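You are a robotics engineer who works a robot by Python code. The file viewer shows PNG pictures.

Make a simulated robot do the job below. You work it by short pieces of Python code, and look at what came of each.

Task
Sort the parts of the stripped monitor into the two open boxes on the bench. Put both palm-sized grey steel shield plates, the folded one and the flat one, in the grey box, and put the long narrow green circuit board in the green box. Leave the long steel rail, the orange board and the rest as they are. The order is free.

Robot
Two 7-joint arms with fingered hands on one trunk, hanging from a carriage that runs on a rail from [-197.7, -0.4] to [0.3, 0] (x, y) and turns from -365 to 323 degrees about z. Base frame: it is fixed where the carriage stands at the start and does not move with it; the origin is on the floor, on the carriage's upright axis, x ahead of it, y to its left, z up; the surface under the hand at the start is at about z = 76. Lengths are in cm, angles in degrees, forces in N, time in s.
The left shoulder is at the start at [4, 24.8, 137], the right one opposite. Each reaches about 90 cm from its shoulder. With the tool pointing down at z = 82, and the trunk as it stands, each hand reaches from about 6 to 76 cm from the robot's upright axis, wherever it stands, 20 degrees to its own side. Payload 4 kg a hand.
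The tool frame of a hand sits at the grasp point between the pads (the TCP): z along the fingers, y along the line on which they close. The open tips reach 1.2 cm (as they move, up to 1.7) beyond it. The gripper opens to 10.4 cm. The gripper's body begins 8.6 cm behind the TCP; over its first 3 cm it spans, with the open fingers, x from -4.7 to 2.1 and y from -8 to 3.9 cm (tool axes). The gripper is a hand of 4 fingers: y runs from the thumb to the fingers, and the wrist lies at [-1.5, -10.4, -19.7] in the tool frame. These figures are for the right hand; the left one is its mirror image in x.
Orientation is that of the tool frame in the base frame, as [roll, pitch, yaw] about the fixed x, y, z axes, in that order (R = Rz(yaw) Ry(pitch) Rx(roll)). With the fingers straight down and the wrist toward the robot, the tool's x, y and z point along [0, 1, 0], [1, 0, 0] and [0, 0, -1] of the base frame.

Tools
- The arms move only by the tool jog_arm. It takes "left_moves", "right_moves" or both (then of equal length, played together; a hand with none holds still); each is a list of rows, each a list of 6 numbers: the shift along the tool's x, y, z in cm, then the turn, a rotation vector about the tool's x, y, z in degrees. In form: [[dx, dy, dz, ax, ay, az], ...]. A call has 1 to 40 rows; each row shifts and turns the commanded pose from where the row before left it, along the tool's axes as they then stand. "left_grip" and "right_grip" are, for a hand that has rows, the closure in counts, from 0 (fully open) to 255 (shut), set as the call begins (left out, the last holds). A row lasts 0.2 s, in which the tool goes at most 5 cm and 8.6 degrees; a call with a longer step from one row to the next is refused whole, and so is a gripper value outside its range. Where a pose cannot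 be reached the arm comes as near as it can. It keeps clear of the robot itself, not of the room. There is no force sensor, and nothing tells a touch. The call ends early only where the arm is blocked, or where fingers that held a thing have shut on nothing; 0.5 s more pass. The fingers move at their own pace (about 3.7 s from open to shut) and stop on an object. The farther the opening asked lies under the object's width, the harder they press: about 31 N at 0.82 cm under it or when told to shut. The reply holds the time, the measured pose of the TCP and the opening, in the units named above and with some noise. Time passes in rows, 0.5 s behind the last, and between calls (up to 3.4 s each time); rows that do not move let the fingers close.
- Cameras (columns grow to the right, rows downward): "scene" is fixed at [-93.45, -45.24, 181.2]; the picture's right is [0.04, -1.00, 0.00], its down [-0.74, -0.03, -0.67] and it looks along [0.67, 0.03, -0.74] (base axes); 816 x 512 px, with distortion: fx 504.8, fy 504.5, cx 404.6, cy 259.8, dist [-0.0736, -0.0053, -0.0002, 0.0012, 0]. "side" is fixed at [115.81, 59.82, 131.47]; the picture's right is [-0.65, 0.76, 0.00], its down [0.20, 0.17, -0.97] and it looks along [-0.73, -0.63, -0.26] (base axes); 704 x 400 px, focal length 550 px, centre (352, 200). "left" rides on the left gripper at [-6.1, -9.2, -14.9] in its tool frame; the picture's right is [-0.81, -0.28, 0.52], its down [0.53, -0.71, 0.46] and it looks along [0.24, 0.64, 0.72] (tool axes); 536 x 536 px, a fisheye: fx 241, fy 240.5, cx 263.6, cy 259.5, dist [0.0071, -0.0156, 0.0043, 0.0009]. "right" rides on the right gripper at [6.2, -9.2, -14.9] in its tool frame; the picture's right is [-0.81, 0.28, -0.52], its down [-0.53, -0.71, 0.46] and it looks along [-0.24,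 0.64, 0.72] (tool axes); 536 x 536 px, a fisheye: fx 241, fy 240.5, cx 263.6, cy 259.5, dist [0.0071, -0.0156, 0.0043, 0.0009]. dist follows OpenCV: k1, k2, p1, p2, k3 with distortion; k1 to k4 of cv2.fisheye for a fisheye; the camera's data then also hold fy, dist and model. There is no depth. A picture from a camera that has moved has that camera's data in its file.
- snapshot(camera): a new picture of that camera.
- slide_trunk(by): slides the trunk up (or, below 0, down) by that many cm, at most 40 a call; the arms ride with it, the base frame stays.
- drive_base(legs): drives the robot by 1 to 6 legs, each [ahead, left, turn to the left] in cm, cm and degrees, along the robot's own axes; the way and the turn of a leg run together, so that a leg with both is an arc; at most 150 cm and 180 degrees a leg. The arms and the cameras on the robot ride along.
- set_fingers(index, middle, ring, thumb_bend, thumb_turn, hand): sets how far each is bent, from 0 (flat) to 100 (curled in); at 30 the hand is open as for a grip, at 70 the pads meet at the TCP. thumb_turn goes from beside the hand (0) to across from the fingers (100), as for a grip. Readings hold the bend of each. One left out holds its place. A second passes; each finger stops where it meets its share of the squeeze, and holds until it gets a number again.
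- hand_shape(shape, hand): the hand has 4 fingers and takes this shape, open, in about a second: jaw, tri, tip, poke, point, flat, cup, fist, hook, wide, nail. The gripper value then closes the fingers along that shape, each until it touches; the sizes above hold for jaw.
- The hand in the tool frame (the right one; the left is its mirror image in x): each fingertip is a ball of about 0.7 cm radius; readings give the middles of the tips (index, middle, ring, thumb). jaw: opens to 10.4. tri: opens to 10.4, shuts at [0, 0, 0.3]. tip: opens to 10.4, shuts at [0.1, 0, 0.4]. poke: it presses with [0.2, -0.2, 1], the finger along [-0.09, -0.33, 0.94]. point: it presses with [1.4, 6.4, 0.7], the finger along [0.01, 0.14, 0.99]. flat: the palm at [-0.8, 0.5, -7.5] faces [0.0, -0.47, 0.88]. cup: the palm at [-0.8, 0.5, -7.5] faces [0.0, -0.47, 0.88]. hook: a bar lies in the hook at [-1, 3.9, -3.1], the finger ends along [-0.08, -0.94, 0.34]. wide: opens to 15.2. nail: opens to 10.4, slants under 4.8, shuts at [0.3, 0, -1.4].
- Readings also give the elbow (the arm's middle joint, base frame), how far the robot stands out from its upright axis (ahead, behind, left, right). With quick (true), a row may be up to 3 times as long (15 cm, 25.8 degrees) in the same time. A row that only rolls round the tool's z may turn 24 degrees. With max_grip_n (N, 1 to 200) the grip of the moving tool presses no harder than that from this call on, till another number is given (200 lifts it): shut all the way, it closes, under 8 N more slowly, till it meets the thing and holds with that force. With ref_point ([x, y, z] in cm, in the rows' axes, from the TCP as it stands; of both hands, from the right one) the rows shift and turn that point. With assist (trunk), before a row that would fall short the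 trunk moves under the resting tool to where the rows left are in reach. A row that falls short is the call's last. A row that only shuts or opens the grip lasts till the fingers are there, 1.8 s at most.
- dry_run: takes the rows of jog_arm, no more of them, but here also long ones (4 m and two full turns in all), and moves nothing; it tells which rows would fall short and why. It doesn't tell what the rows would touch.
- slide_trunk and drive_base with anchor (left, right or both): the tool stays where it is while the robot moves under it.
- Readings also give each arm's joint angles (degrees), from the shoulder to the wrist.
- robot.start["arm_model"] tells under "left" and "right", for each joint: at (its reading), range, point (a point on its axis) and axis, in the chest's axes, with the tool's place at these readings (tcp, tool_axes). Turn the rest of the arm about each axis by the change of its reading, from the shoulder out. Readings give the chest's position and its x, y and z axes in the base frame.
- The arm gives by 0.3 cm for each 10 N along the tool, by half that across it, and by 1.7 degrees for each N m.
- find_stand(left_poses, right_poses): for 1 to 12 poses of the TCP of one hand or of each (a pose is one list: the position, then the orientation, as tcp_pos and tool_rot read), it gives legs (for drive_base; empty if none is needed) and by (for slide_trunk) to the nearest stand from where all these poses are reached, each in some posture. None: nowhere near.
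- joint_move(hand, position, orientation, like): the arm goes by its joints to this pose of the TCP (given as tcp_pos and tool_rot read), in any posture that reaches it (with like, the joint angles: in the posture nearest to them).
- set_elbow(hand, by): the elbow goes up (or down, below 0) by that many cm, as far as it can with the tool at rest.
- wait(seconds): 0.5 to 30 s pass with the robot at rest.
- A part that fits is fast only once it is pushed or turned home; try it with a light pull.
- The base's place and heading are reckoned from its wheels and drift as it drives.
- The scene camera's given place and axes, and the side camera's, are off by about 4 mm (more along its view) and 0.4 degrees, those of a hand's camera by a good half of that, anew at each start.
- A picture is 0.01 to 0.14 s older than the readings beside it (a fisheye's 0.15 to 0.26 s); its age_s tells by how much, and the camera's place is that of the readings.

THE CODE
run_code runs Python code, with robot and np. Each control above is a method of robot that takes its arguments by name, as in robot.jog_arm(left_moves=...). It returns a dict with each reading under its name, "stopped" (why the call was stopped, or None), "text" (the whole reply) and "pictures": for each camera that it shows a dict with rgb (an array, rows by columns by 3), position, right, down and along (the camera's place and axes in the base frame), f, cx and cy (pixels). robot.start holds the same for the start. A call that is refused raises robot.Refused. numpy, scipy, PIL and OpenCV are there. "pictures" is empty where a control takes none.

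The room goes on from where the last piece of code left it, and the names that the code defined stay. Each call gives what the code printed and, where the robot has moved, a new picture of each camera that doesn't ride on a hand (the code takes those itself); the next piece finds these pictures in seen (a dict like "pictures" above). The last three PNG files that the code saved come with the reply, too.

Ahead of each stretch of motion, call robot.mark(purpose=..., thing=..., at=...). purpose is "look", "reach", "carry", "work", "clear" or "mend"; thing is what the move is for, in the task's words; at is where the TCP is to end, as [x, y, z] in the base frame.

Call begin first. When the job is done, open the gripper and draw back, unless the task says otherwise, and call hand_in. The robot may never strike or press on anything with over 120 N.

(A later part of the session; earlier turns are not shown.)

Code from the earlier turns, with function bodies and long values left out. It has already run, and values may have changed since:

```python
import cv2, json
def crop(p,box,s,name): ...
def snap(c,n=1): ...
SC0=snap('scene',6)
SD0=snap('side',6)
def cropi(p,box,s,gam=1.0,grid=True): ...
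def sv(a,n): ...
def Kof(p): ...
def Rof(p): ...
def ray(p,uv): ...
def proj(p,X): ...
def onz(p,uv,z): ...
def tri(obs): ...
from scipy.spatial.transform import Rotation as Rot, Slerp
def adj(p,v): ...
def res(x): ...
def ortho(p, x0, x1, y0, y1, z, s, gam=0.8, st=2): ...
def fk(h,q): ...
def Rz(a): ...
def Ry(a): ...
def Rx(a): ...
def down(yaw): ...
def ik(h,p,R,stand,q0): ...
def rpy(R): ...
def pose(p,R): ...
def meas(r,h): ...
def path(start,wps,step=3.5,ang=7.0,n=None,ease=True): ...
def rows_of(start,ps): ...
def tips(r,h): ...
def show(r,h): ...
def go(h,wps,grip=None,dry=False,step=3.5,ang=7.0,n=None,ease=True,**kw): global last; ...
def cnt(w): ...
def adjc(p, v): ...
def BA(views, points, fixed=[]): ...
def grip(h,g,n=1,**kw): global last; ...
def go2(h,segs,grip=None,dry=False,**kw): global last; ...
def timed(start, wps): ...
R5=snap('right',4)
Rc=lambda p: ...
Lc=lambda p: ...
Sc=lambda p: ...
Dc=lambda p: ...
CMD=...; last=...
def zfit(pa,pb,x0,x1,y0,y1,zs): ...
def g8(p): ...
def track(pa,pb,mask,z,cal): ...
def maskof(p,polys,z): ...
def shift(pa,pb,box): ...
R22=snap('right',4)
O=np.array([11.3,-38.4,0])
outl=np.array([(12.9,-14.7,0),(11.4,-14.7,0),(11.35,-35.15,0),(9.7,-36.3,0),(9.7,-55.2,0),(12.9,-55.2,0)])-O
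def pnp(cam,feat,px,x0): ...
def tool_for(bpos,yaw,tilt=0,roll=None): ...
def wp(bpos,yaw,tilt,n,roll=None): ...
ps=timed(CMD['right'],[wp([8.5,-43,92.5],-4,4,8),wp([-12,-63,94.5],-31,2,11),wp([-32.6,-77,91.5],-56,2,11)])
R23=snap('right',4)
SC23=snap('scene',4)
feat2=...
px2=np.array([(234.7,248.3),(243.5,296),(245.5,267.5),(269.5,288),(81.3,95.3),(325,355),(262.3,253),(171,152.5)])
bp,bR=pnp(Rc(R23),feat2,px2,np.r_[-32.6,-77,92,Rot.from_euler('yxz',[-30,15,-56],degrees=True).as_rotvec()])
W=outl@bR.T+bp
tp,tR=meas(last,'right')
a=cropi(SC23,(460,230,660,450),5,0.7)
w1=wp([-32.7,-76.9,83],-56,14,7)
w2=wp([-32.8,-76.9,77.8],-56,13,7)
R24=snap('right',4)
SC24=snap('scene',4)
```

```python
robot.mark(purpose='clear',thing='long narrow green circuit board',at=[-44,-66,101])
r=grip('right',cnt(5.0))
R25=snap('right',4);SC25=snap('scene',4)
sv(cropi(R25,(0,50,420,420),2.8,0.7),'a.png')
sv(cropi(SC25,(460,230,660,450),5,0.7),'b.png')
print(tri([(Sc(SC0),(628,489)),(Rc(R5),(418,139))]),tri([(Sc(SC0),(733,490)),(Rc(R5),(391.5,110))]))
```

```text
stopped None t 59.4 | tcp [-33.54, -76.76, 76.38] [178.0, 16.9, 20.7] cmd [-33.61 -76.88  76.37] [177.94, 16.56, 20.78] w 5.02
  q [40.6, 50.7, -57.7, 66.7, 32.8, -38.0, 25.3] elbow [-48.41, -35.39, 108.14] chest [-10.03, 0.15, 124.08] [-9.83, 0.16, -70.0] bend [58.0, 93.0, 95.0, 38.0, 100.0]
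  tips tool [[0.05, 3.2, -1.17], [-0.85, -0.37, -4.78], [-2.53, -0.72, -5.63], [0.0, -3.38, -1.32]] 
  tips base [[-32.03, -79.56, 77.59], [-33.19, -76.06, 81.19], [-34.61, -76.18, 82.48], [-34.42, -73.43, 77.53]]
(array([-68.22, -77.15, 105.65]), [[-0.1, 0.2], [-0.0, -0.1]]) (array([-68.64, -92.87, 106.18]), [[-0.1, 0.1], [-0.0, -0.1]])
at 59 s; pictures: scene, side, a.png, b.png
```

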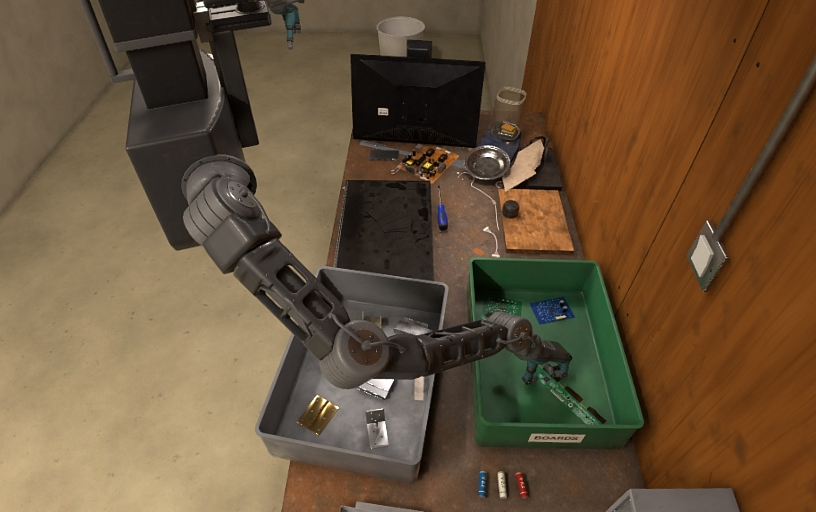

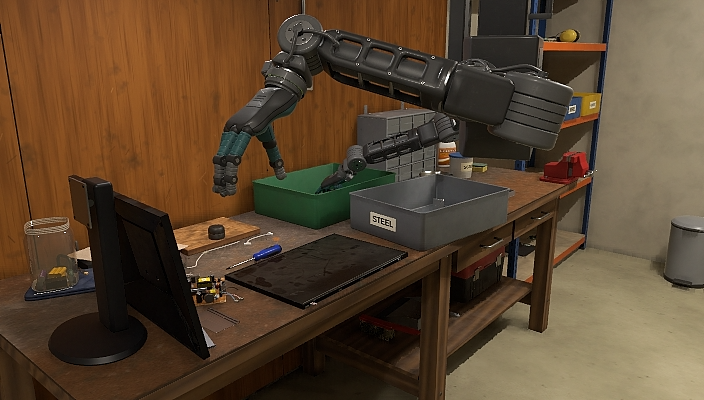

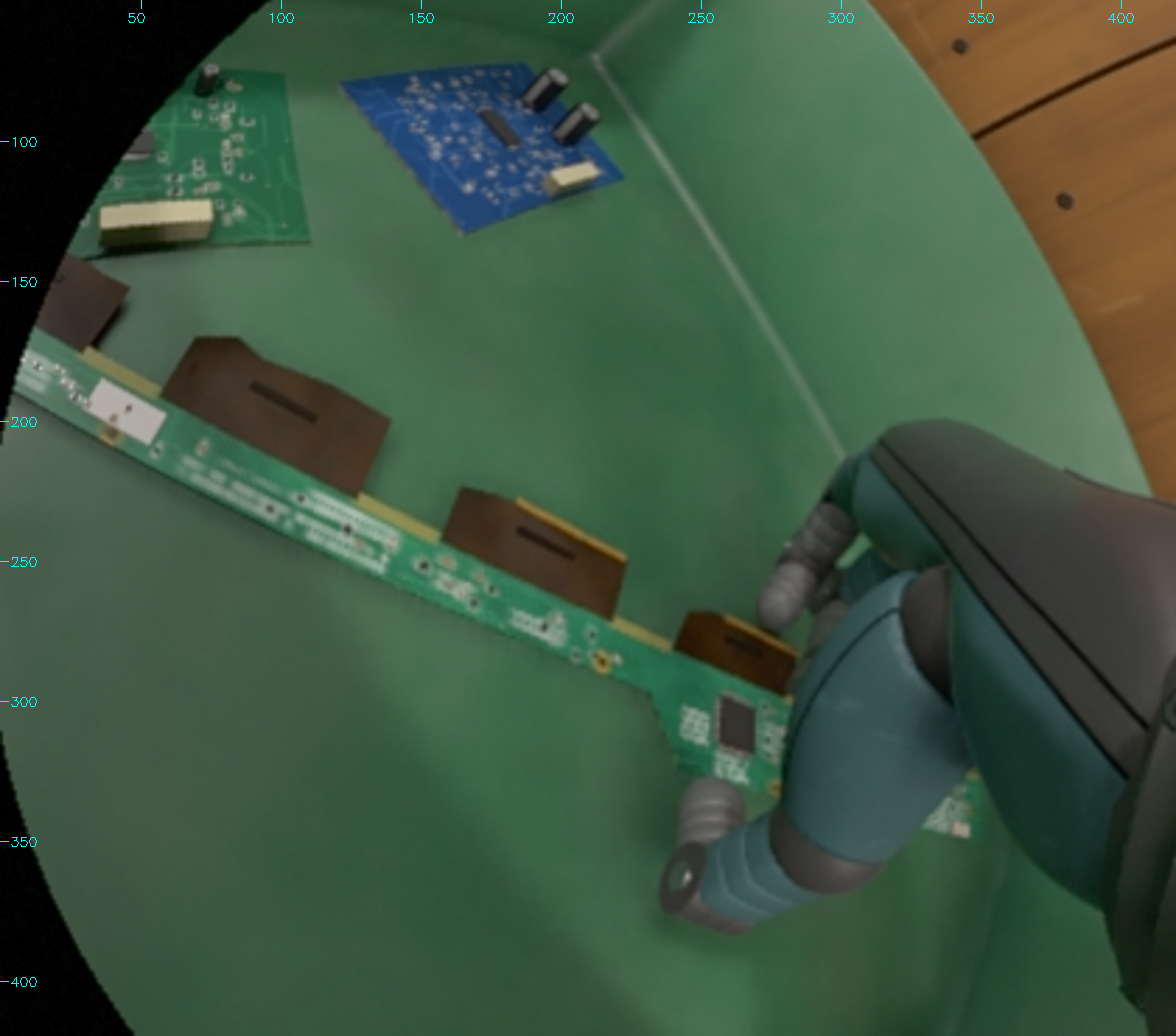

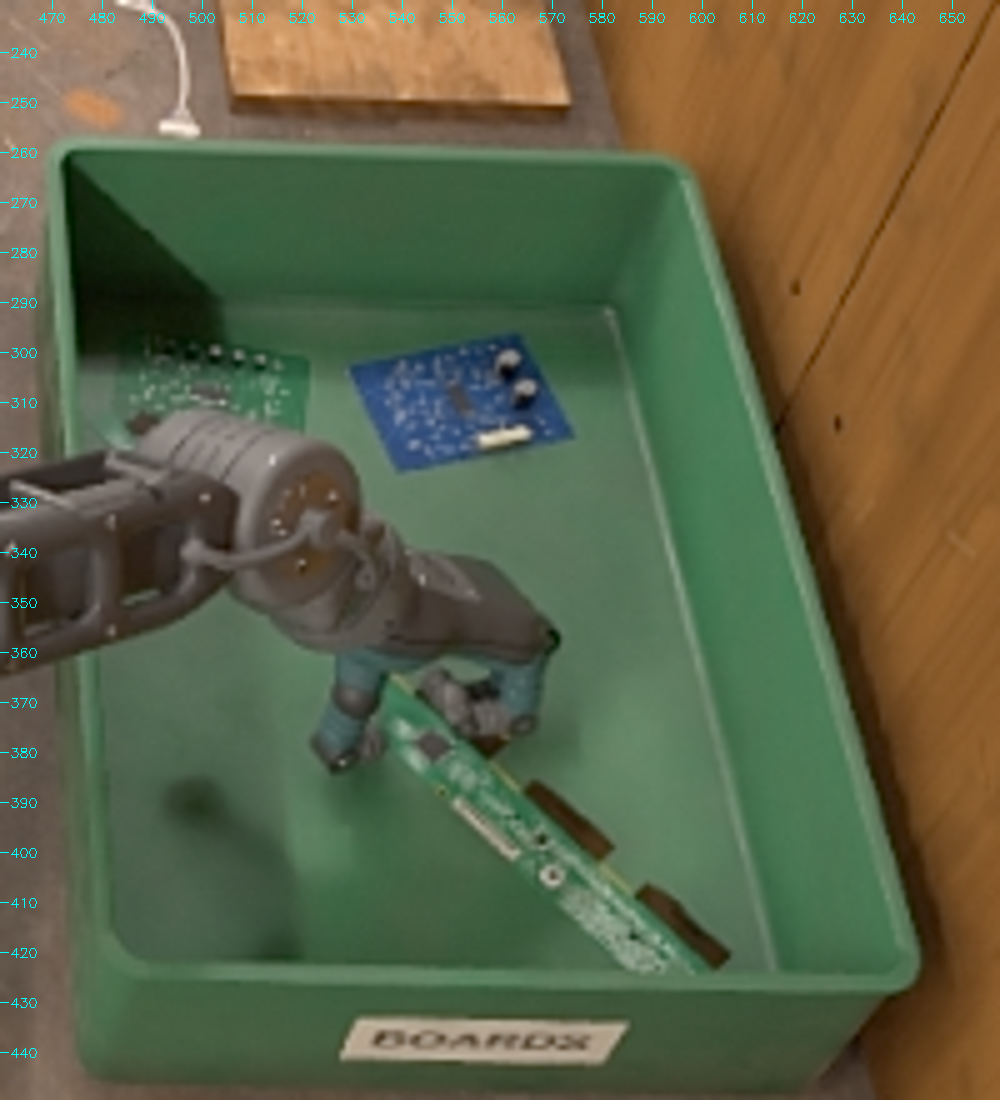

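```python
p0,Rr=CMD['right']
robot.mark(purpose='clear',thing='long narrow green circuit board',at=[-42,-68,100])
r=go2('right',timed(CMD['right'],[(p0+[0,0,3.5],Rr,3),(p0+[-1.5,1,14],Rr,4),([-42,-68,100],down(-78),5)]),grip=0,max_grip_n=200)
Rl=down(0)
gL=np.array([52.95,-33,76.4])
psL=timed(CMD['left'],[([53,-19,101],Rl,7),([50.5,-31.5,86.5],Rl,6),([52.5,-33,79.5],Rl,4)])
go2('left',psL,dry=True)
print('trunk',tri([(Sc(SC0),(132,144)),(Dc(SD0),(566,92))]))
for uv in [(412,98),(535,103)]:
    o,d=ray(Dc(SD0),uv);print([ (o+d*(y-o[1])/d[1]) for y in (-17,17)])
SC26=snap('scene',4);sv(cropi(SC26,(240,240,660,500),3,0.8),'a.png')
```

```text
rows 12 max 3.74 5.62
stopped None t 62.2 | tcp [-41.83, -67.78, 100.19] [179.8, 0.0, 11.9] cmd [-42. -68. 100.] [180.0, 0.0, 12.0] w 10.09
  q [42.1, 89.9, -48.3, 101.3, 73.0, -49.4, 26.3] elbow [-60.9, -26.46, 123.24] chest [-9.93, 0.05, 123.94] [-9.83, 0.16, -70.0] bend [32.0, 93.0, 95.0, 30.0, 97.0]
  tips tool [[-0.14, 5.63, 0.24], [-0.91, -0.44, -4.69], [-2.53, -0.72, -5.63], [-0.04, -6.02, 0.21]] 
  tips base [[-40.81, -73.32, 99.97], [-42.81, -67.52, 104.88], [-44.46, -67.58, 105.82], [-43.11, -61.9, 99.96]]
rows 17 max 4.16 0.09
every row is in reach
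left fingertips at the last pose, as now bent (base frame): [[58.3, -33.6, 79.0], [58.4, -31.9, 78.9], [58.5, -30.2, 79.3], [46.6, -33.0, 79.0]]
trunk (array([ -9.17,  15.08, 122.99]), [[-5.1, -0.7], [-4.4, 1.7]])
[array([  2.45, -17.  , 121.18]), array([ 52.27,  17.  , 125.8 ])]
[array([-73.25, -17.  , 114.95]), array([  9.91,  17.  , 122.31])]
at 62 s; pictures: scene, side, a.png
```

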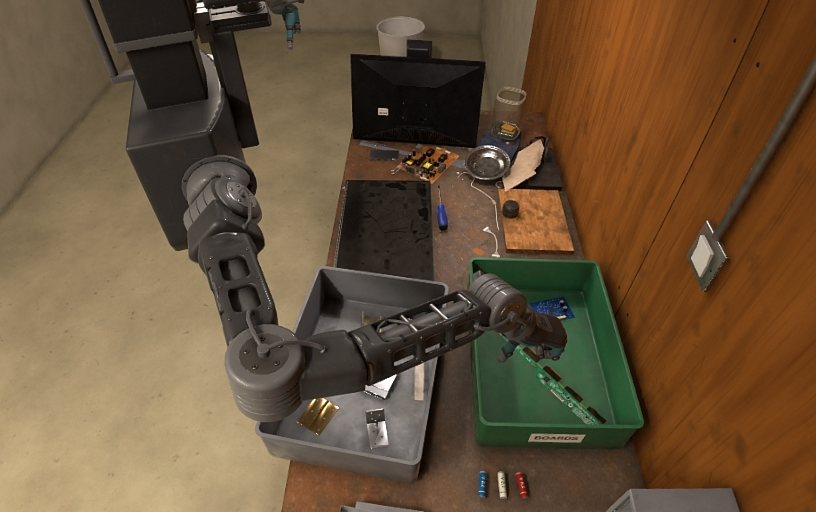

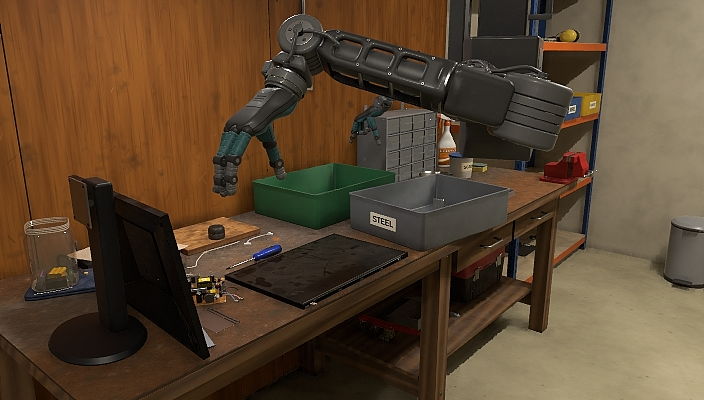

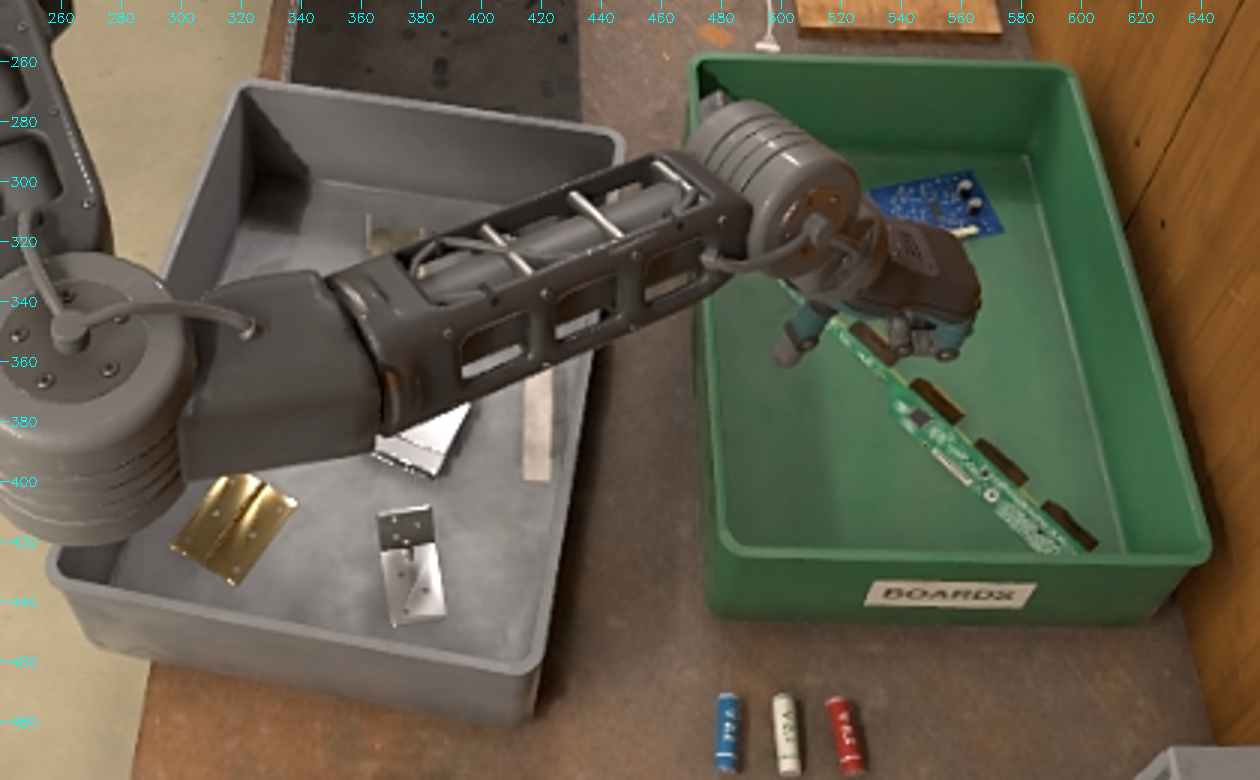

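```python
robot.mark(purpose='reach',thing='flat steel shield plate',at=gL.tolist())
r=robot.hand_shape(shape='nail',hand='left');last=r
CMD['left']=meas(r,'left')
psL=timed(CMD['left'],[([53,-19,101],Rl,7),([50.5,-31.5,86.5],Rl,6),([52.5,-33,79.5],Rl,4)])
r=go2('left',psL,grip=cnt(6.4))
L30=snap('left',8);SD30=snap('side',8);SC30=snap('scene',4)
sv(cropi(L30,(170,190,390,410),5.5,0.7),'a.png')
sv(ortho(Lc(L30),45,63,-43,-23,76.2,55,st=1),'b.png')
sv(cropi(SD30,(175,260,265,350),12,0.6),'c.png')
print(proj(Lc(L30),tips(r,'left')),proj(Dc(SD30),tips(r,'left')))
```

```text
rows 17 max 4.13 0.09
stopped None t 67.0 | tcp [52.54, -32.97, 79.5] [179.8, 0.0, 90.0] cmd [ 52.5 -33.   79.5] [-180.0, 0.0, 90.0] w 6.41
  q [69.4, 62.0, -101.8, 91.2, 40.7, -74.2, 118.2] elbow [46.2, -1.15, 116.87] chest [-9.92, 0.05, 123.93] [-9.83, 0.16, -70.0] bend [48.0, 93.0, 95.0, 39.0, 100.0]
  tips tool [[-0.02, 3.93, -0.27], [0.88, -0.43, -4.78], [2.48, -0.68, -5.46], [-0.07, -4.01, -0.27]] 
  tips base [[56.47, -32.99, 79.78], [52.09, -32.09, 84.28], [51.84, -30.49, 84.96], [48.53, -33.04, 79.76]]
[[248.55 265.49]
 [213.47 292.3 ]
 [188.58 303.57]
 [277.66 350.43]] [[197.17 309.92]
 [215.7  284.72]
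 [221.08 283.35]
 [227.87 297.58]]
at 67 s; pictures: scene, side, a.png, b.png, c.png
```

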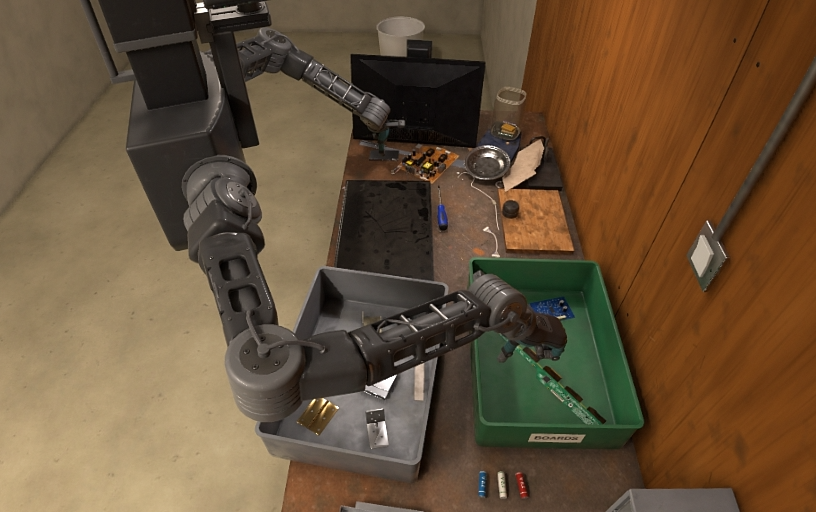

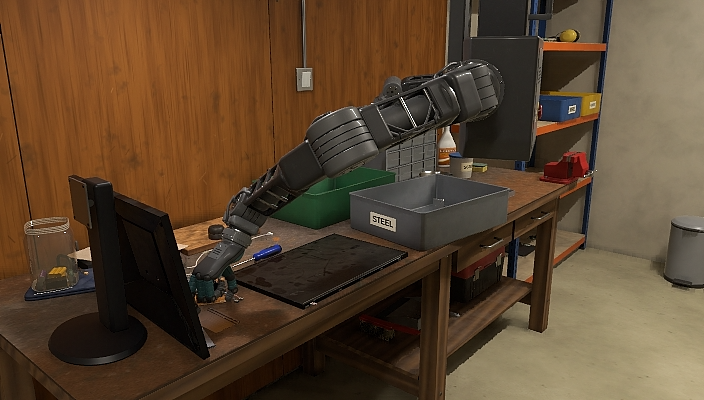

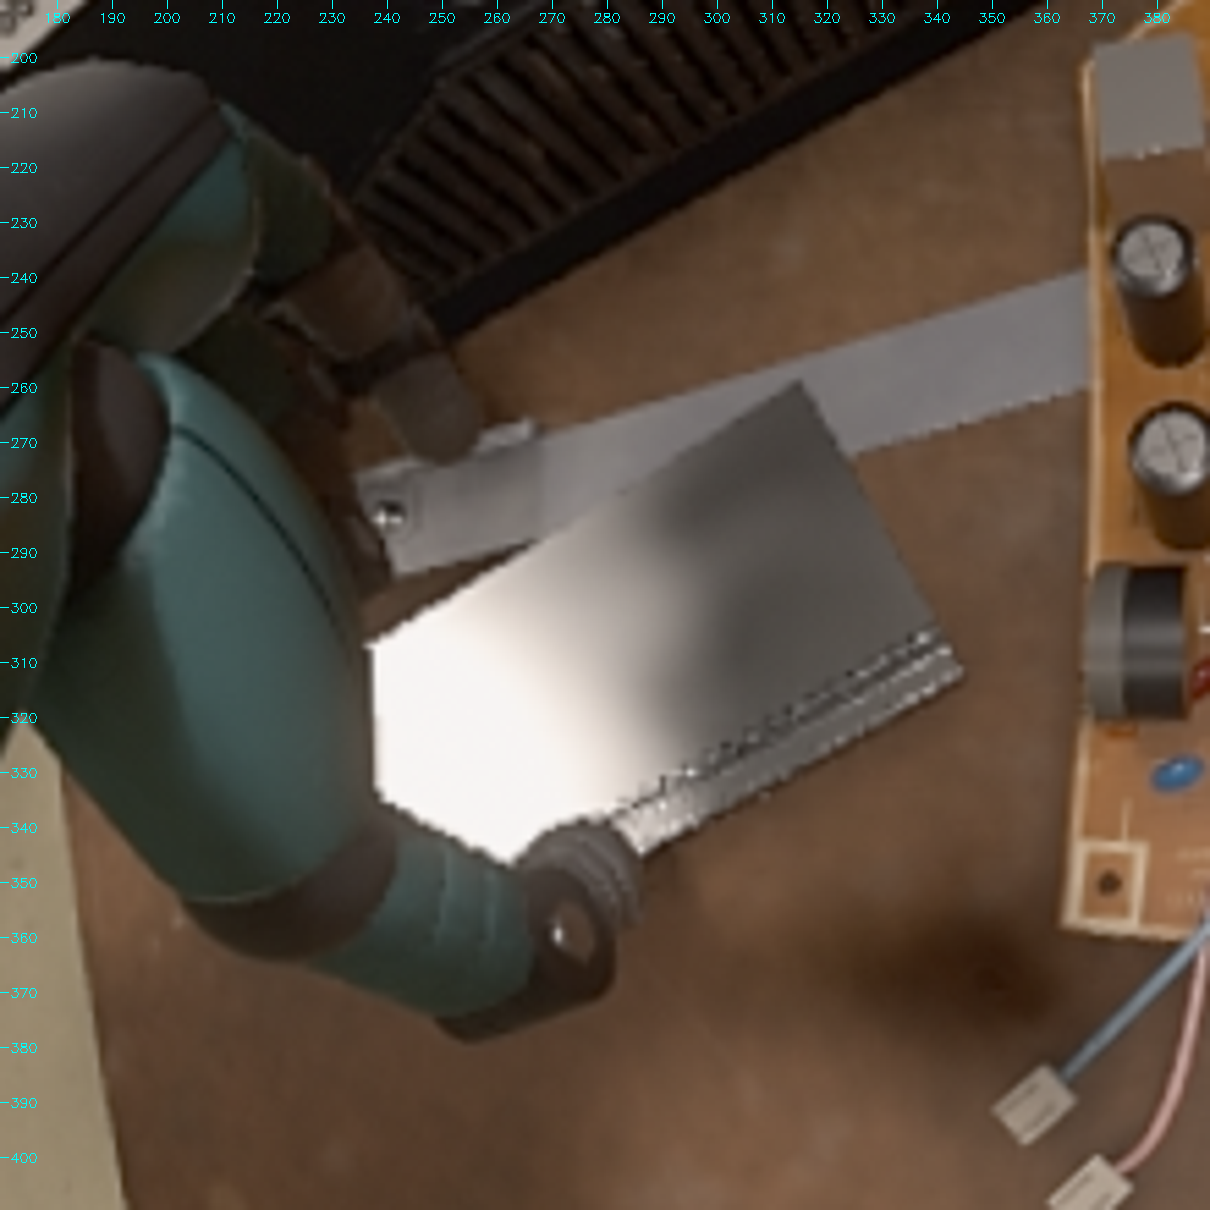

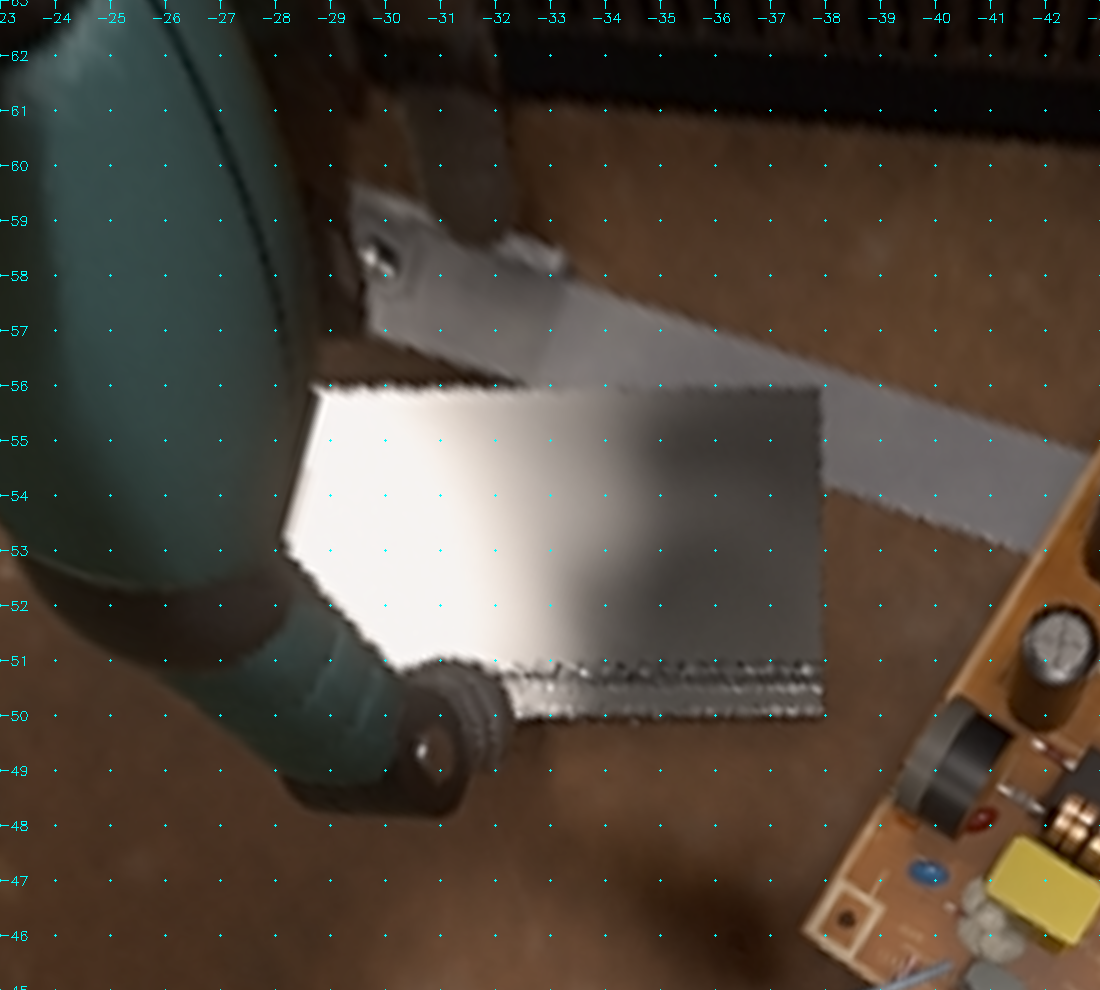

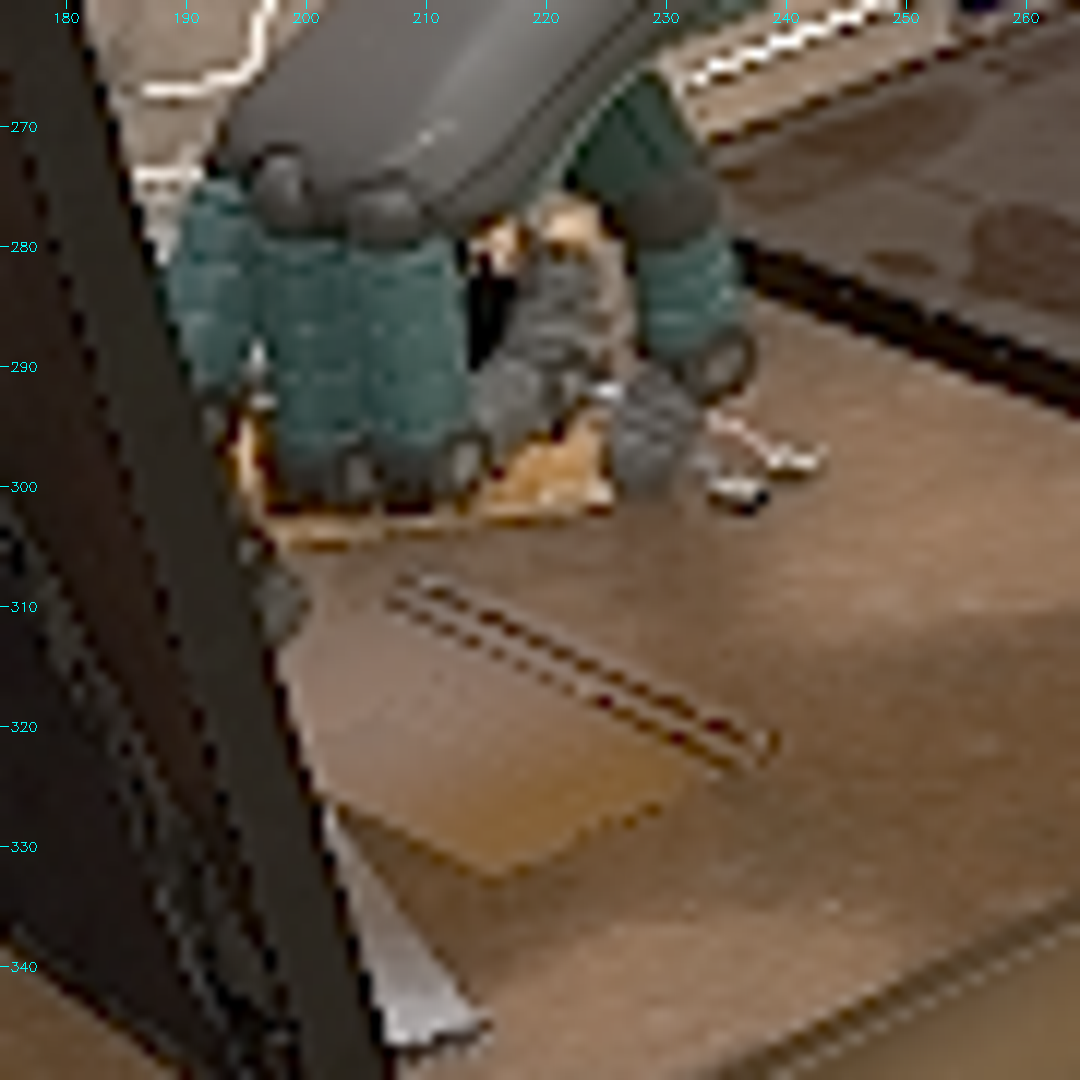

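```python
gL=np.array([52.85,-32.85,76.1])
robot.mark(purpose='reach',thing='flat steel shield plate',at=gL.tolist())
r=go2('left',timed(CMD['left'],[([52.83,-32.86,77.2],Rl,4),(gL,Rl,3)]),grip=cnt(5.85))
L31=snap('left',8);SD31=snap('side',8)
sv(cropi(L31,(200,220,350,380),7,0.65),'a.png')
a=ortho(Lc(L31),45,63,-43,-23,76.2,55,st=1)
for t in tips(r,'left')[[0,3]]: cv2.circle(a,(int((-23-t[1])*55),int((63-t[0])*55)),4,(255,0,0),-1)
sv(a,'b.png')
sv(cropi(SD31,(180,285,255,345),14,0.6),'c.png')
```

```text
rows 7 max 0.77 0.0
stopped None t 68.6 | tcp [52.91, -32.96, 76.27] [179.8, 0.1, 90.0] cmd [ 52.85 -32.85  76.1 ] [-180.0, 0.0, 90.0] w 5.8
  q [67.4, 59.1, -104.1, 86.4, 39.7, -70.2, 120.3] elbow [45.55, -2.65, 115.72] chest [-9.84, 0.02, 124.17] [-9.83, 0.16, -70.0] bend [52.0, 93.0, 95.0, 38.0, 100.0]
  tips tool [[0.02, 3.59, -0.58], [0.88, -0.43, -4.78], [2.51, -0.68, -5.63], [-0.09, -3.83, -0.7]] 
  tips base [[56.5, -32.94, 76.86], [52.46, -32.07, 81.05], [52.21, -30.44, 81.89], [49.08, -33.05, 76.96]]
at 69 s; pictures: scene, side, a.png, b.png, c.png
```

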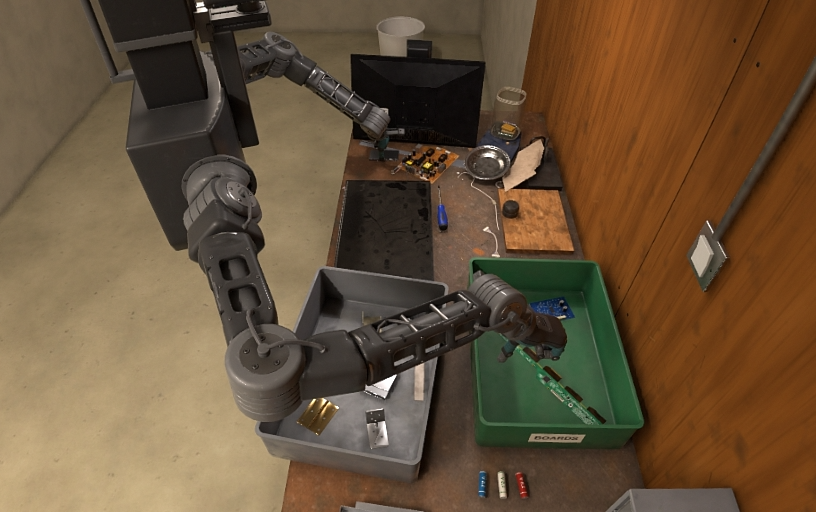

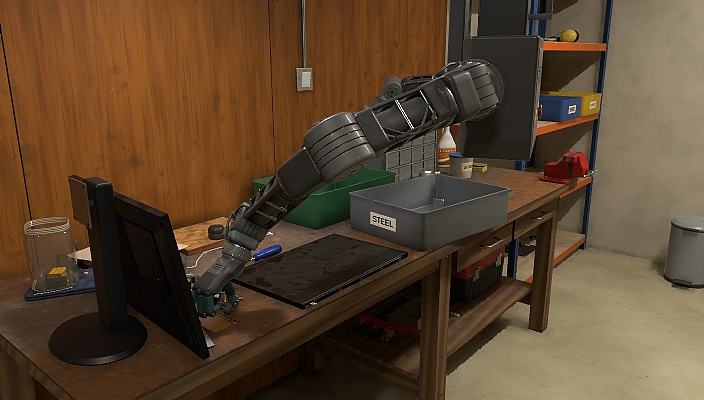

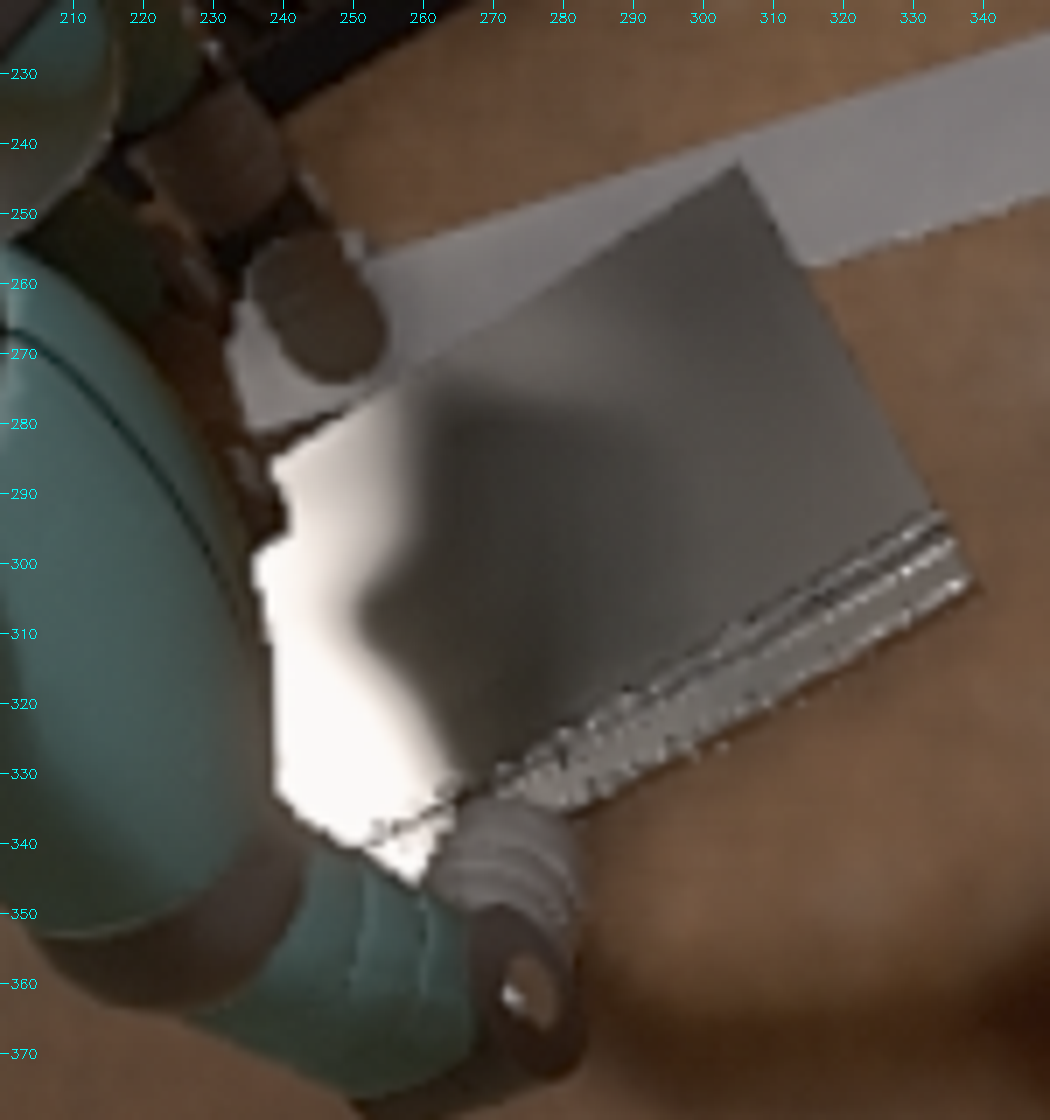

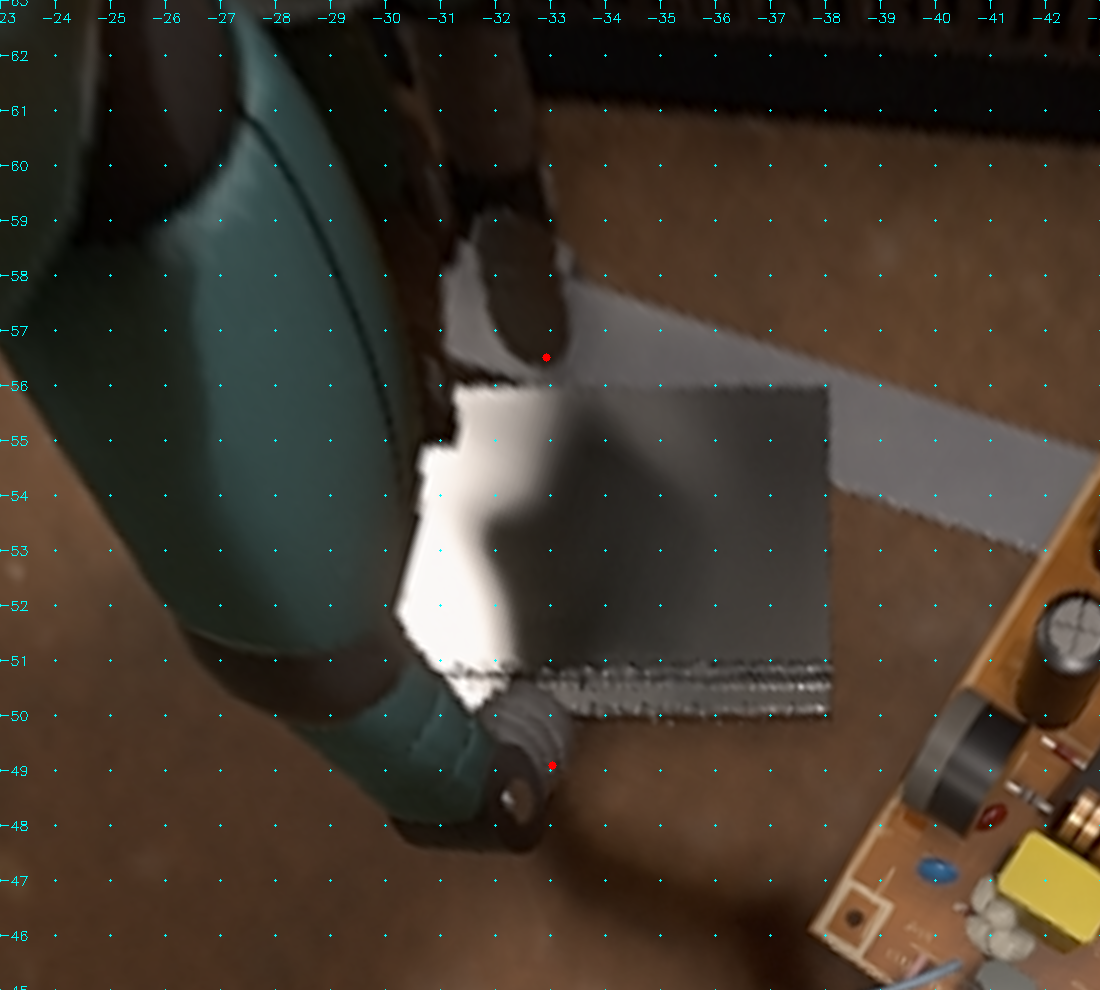

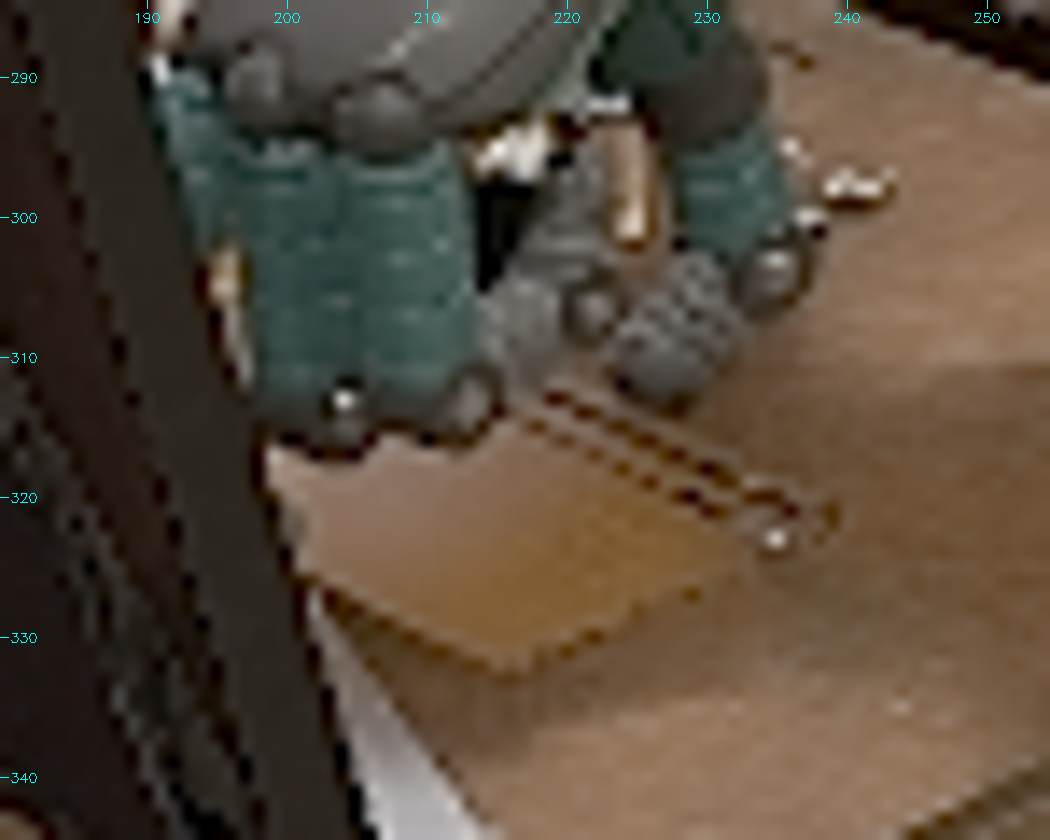

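```python
p0=CMD['left'][0]
r=go2('left',[(p0+[0,0,-.25],Rl)])
L32=snap('left',5)
r=go2('left',[(p0+[0,0,-d],Rl) for d in (.55,.55,.55,.55)],grip=255,max_grip_n=10)
L33=snap('left',8);SD33=snap('side',8)
sv(np.hstack([cropi(c,(215,225,350,375),6,0.65) for c in (L32,L33)]),'a.png')
a=ortho(Lc(L33),45,63,-43,-23,76.2,55,st=1)
for t in tips(r,'left')[[0,3]]: cv2.circle(a,(int((-23-t[1])*55),int((63-t[0])*55)),4,(255,0,0),-1)
sv(a,'b.png')
sv(cropi(SD33,(180,285,255,345),14,0.6),'c.png')
```

```text
rows 1 max 0.25 0.0
stopped None t 69.2 | tcp [52.94, -32.89, 76.06] [179.8, 0.2, 89.8] cmd [ 52.85 -32.85  75.85] [180.0, 0.0, 90.0] w 5.79
  q [67.3, 59.1, -104.0, 86.4, 39.7, -70.1, 120.3] elbow [45.53, -2.53, 116.01] chest [-9.83, 0.01, 124.17] [-9.83, 0.16, -70.0] bend [52.0, 93.0, 95.0, 38.0, 100.0]
  tips tool [[-0.04, 3.62, -0.72], [0.88, -0.43, -4.78], [2.51, -0.68, -5.63], [0.12, -3.8, -0.72]] 
  tips base [[56.56, -32.94, 76.79], [52.5, -31.99, 80.84], [52.25, -30.36, 81.68], [49.14, -32.75, 76.77]]
rows 4 max 0.3 0.0
stopped None t 70.5 | tcp [53.02, -33.11, 76.07] [-179.6, 0.2, 89.9] cmd [ 52.85 -32.85  75.55] [180.0, 0.0, 90.0] w 4.0
  q [67.1, 58.8, -103.9, 85.8, 40.2, -69.5, 119.9] elbow [45.52, -2.43, 115.89] chest [-9.82, -0.01, 124.16] [-9.83, 0.16, -70.0] bend [71.0, 93.0, 95.0, 38.0, 100.0]
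  tips tool [[-0.15, 1.97, -1.37], [0.88, -0.43, -4.78], [2.51, -0.68, -5.63], [0.06, -3.7, -0.9]] 
  tips base [[55.0, -33.26, 77.43], [52.62, -32.21, 80.85], [52.38, -30.58, 81.7], [49.33, -33.04, 77.0]]
at 72 s; pictures: scene, side, a.png, b.png, c.png
```

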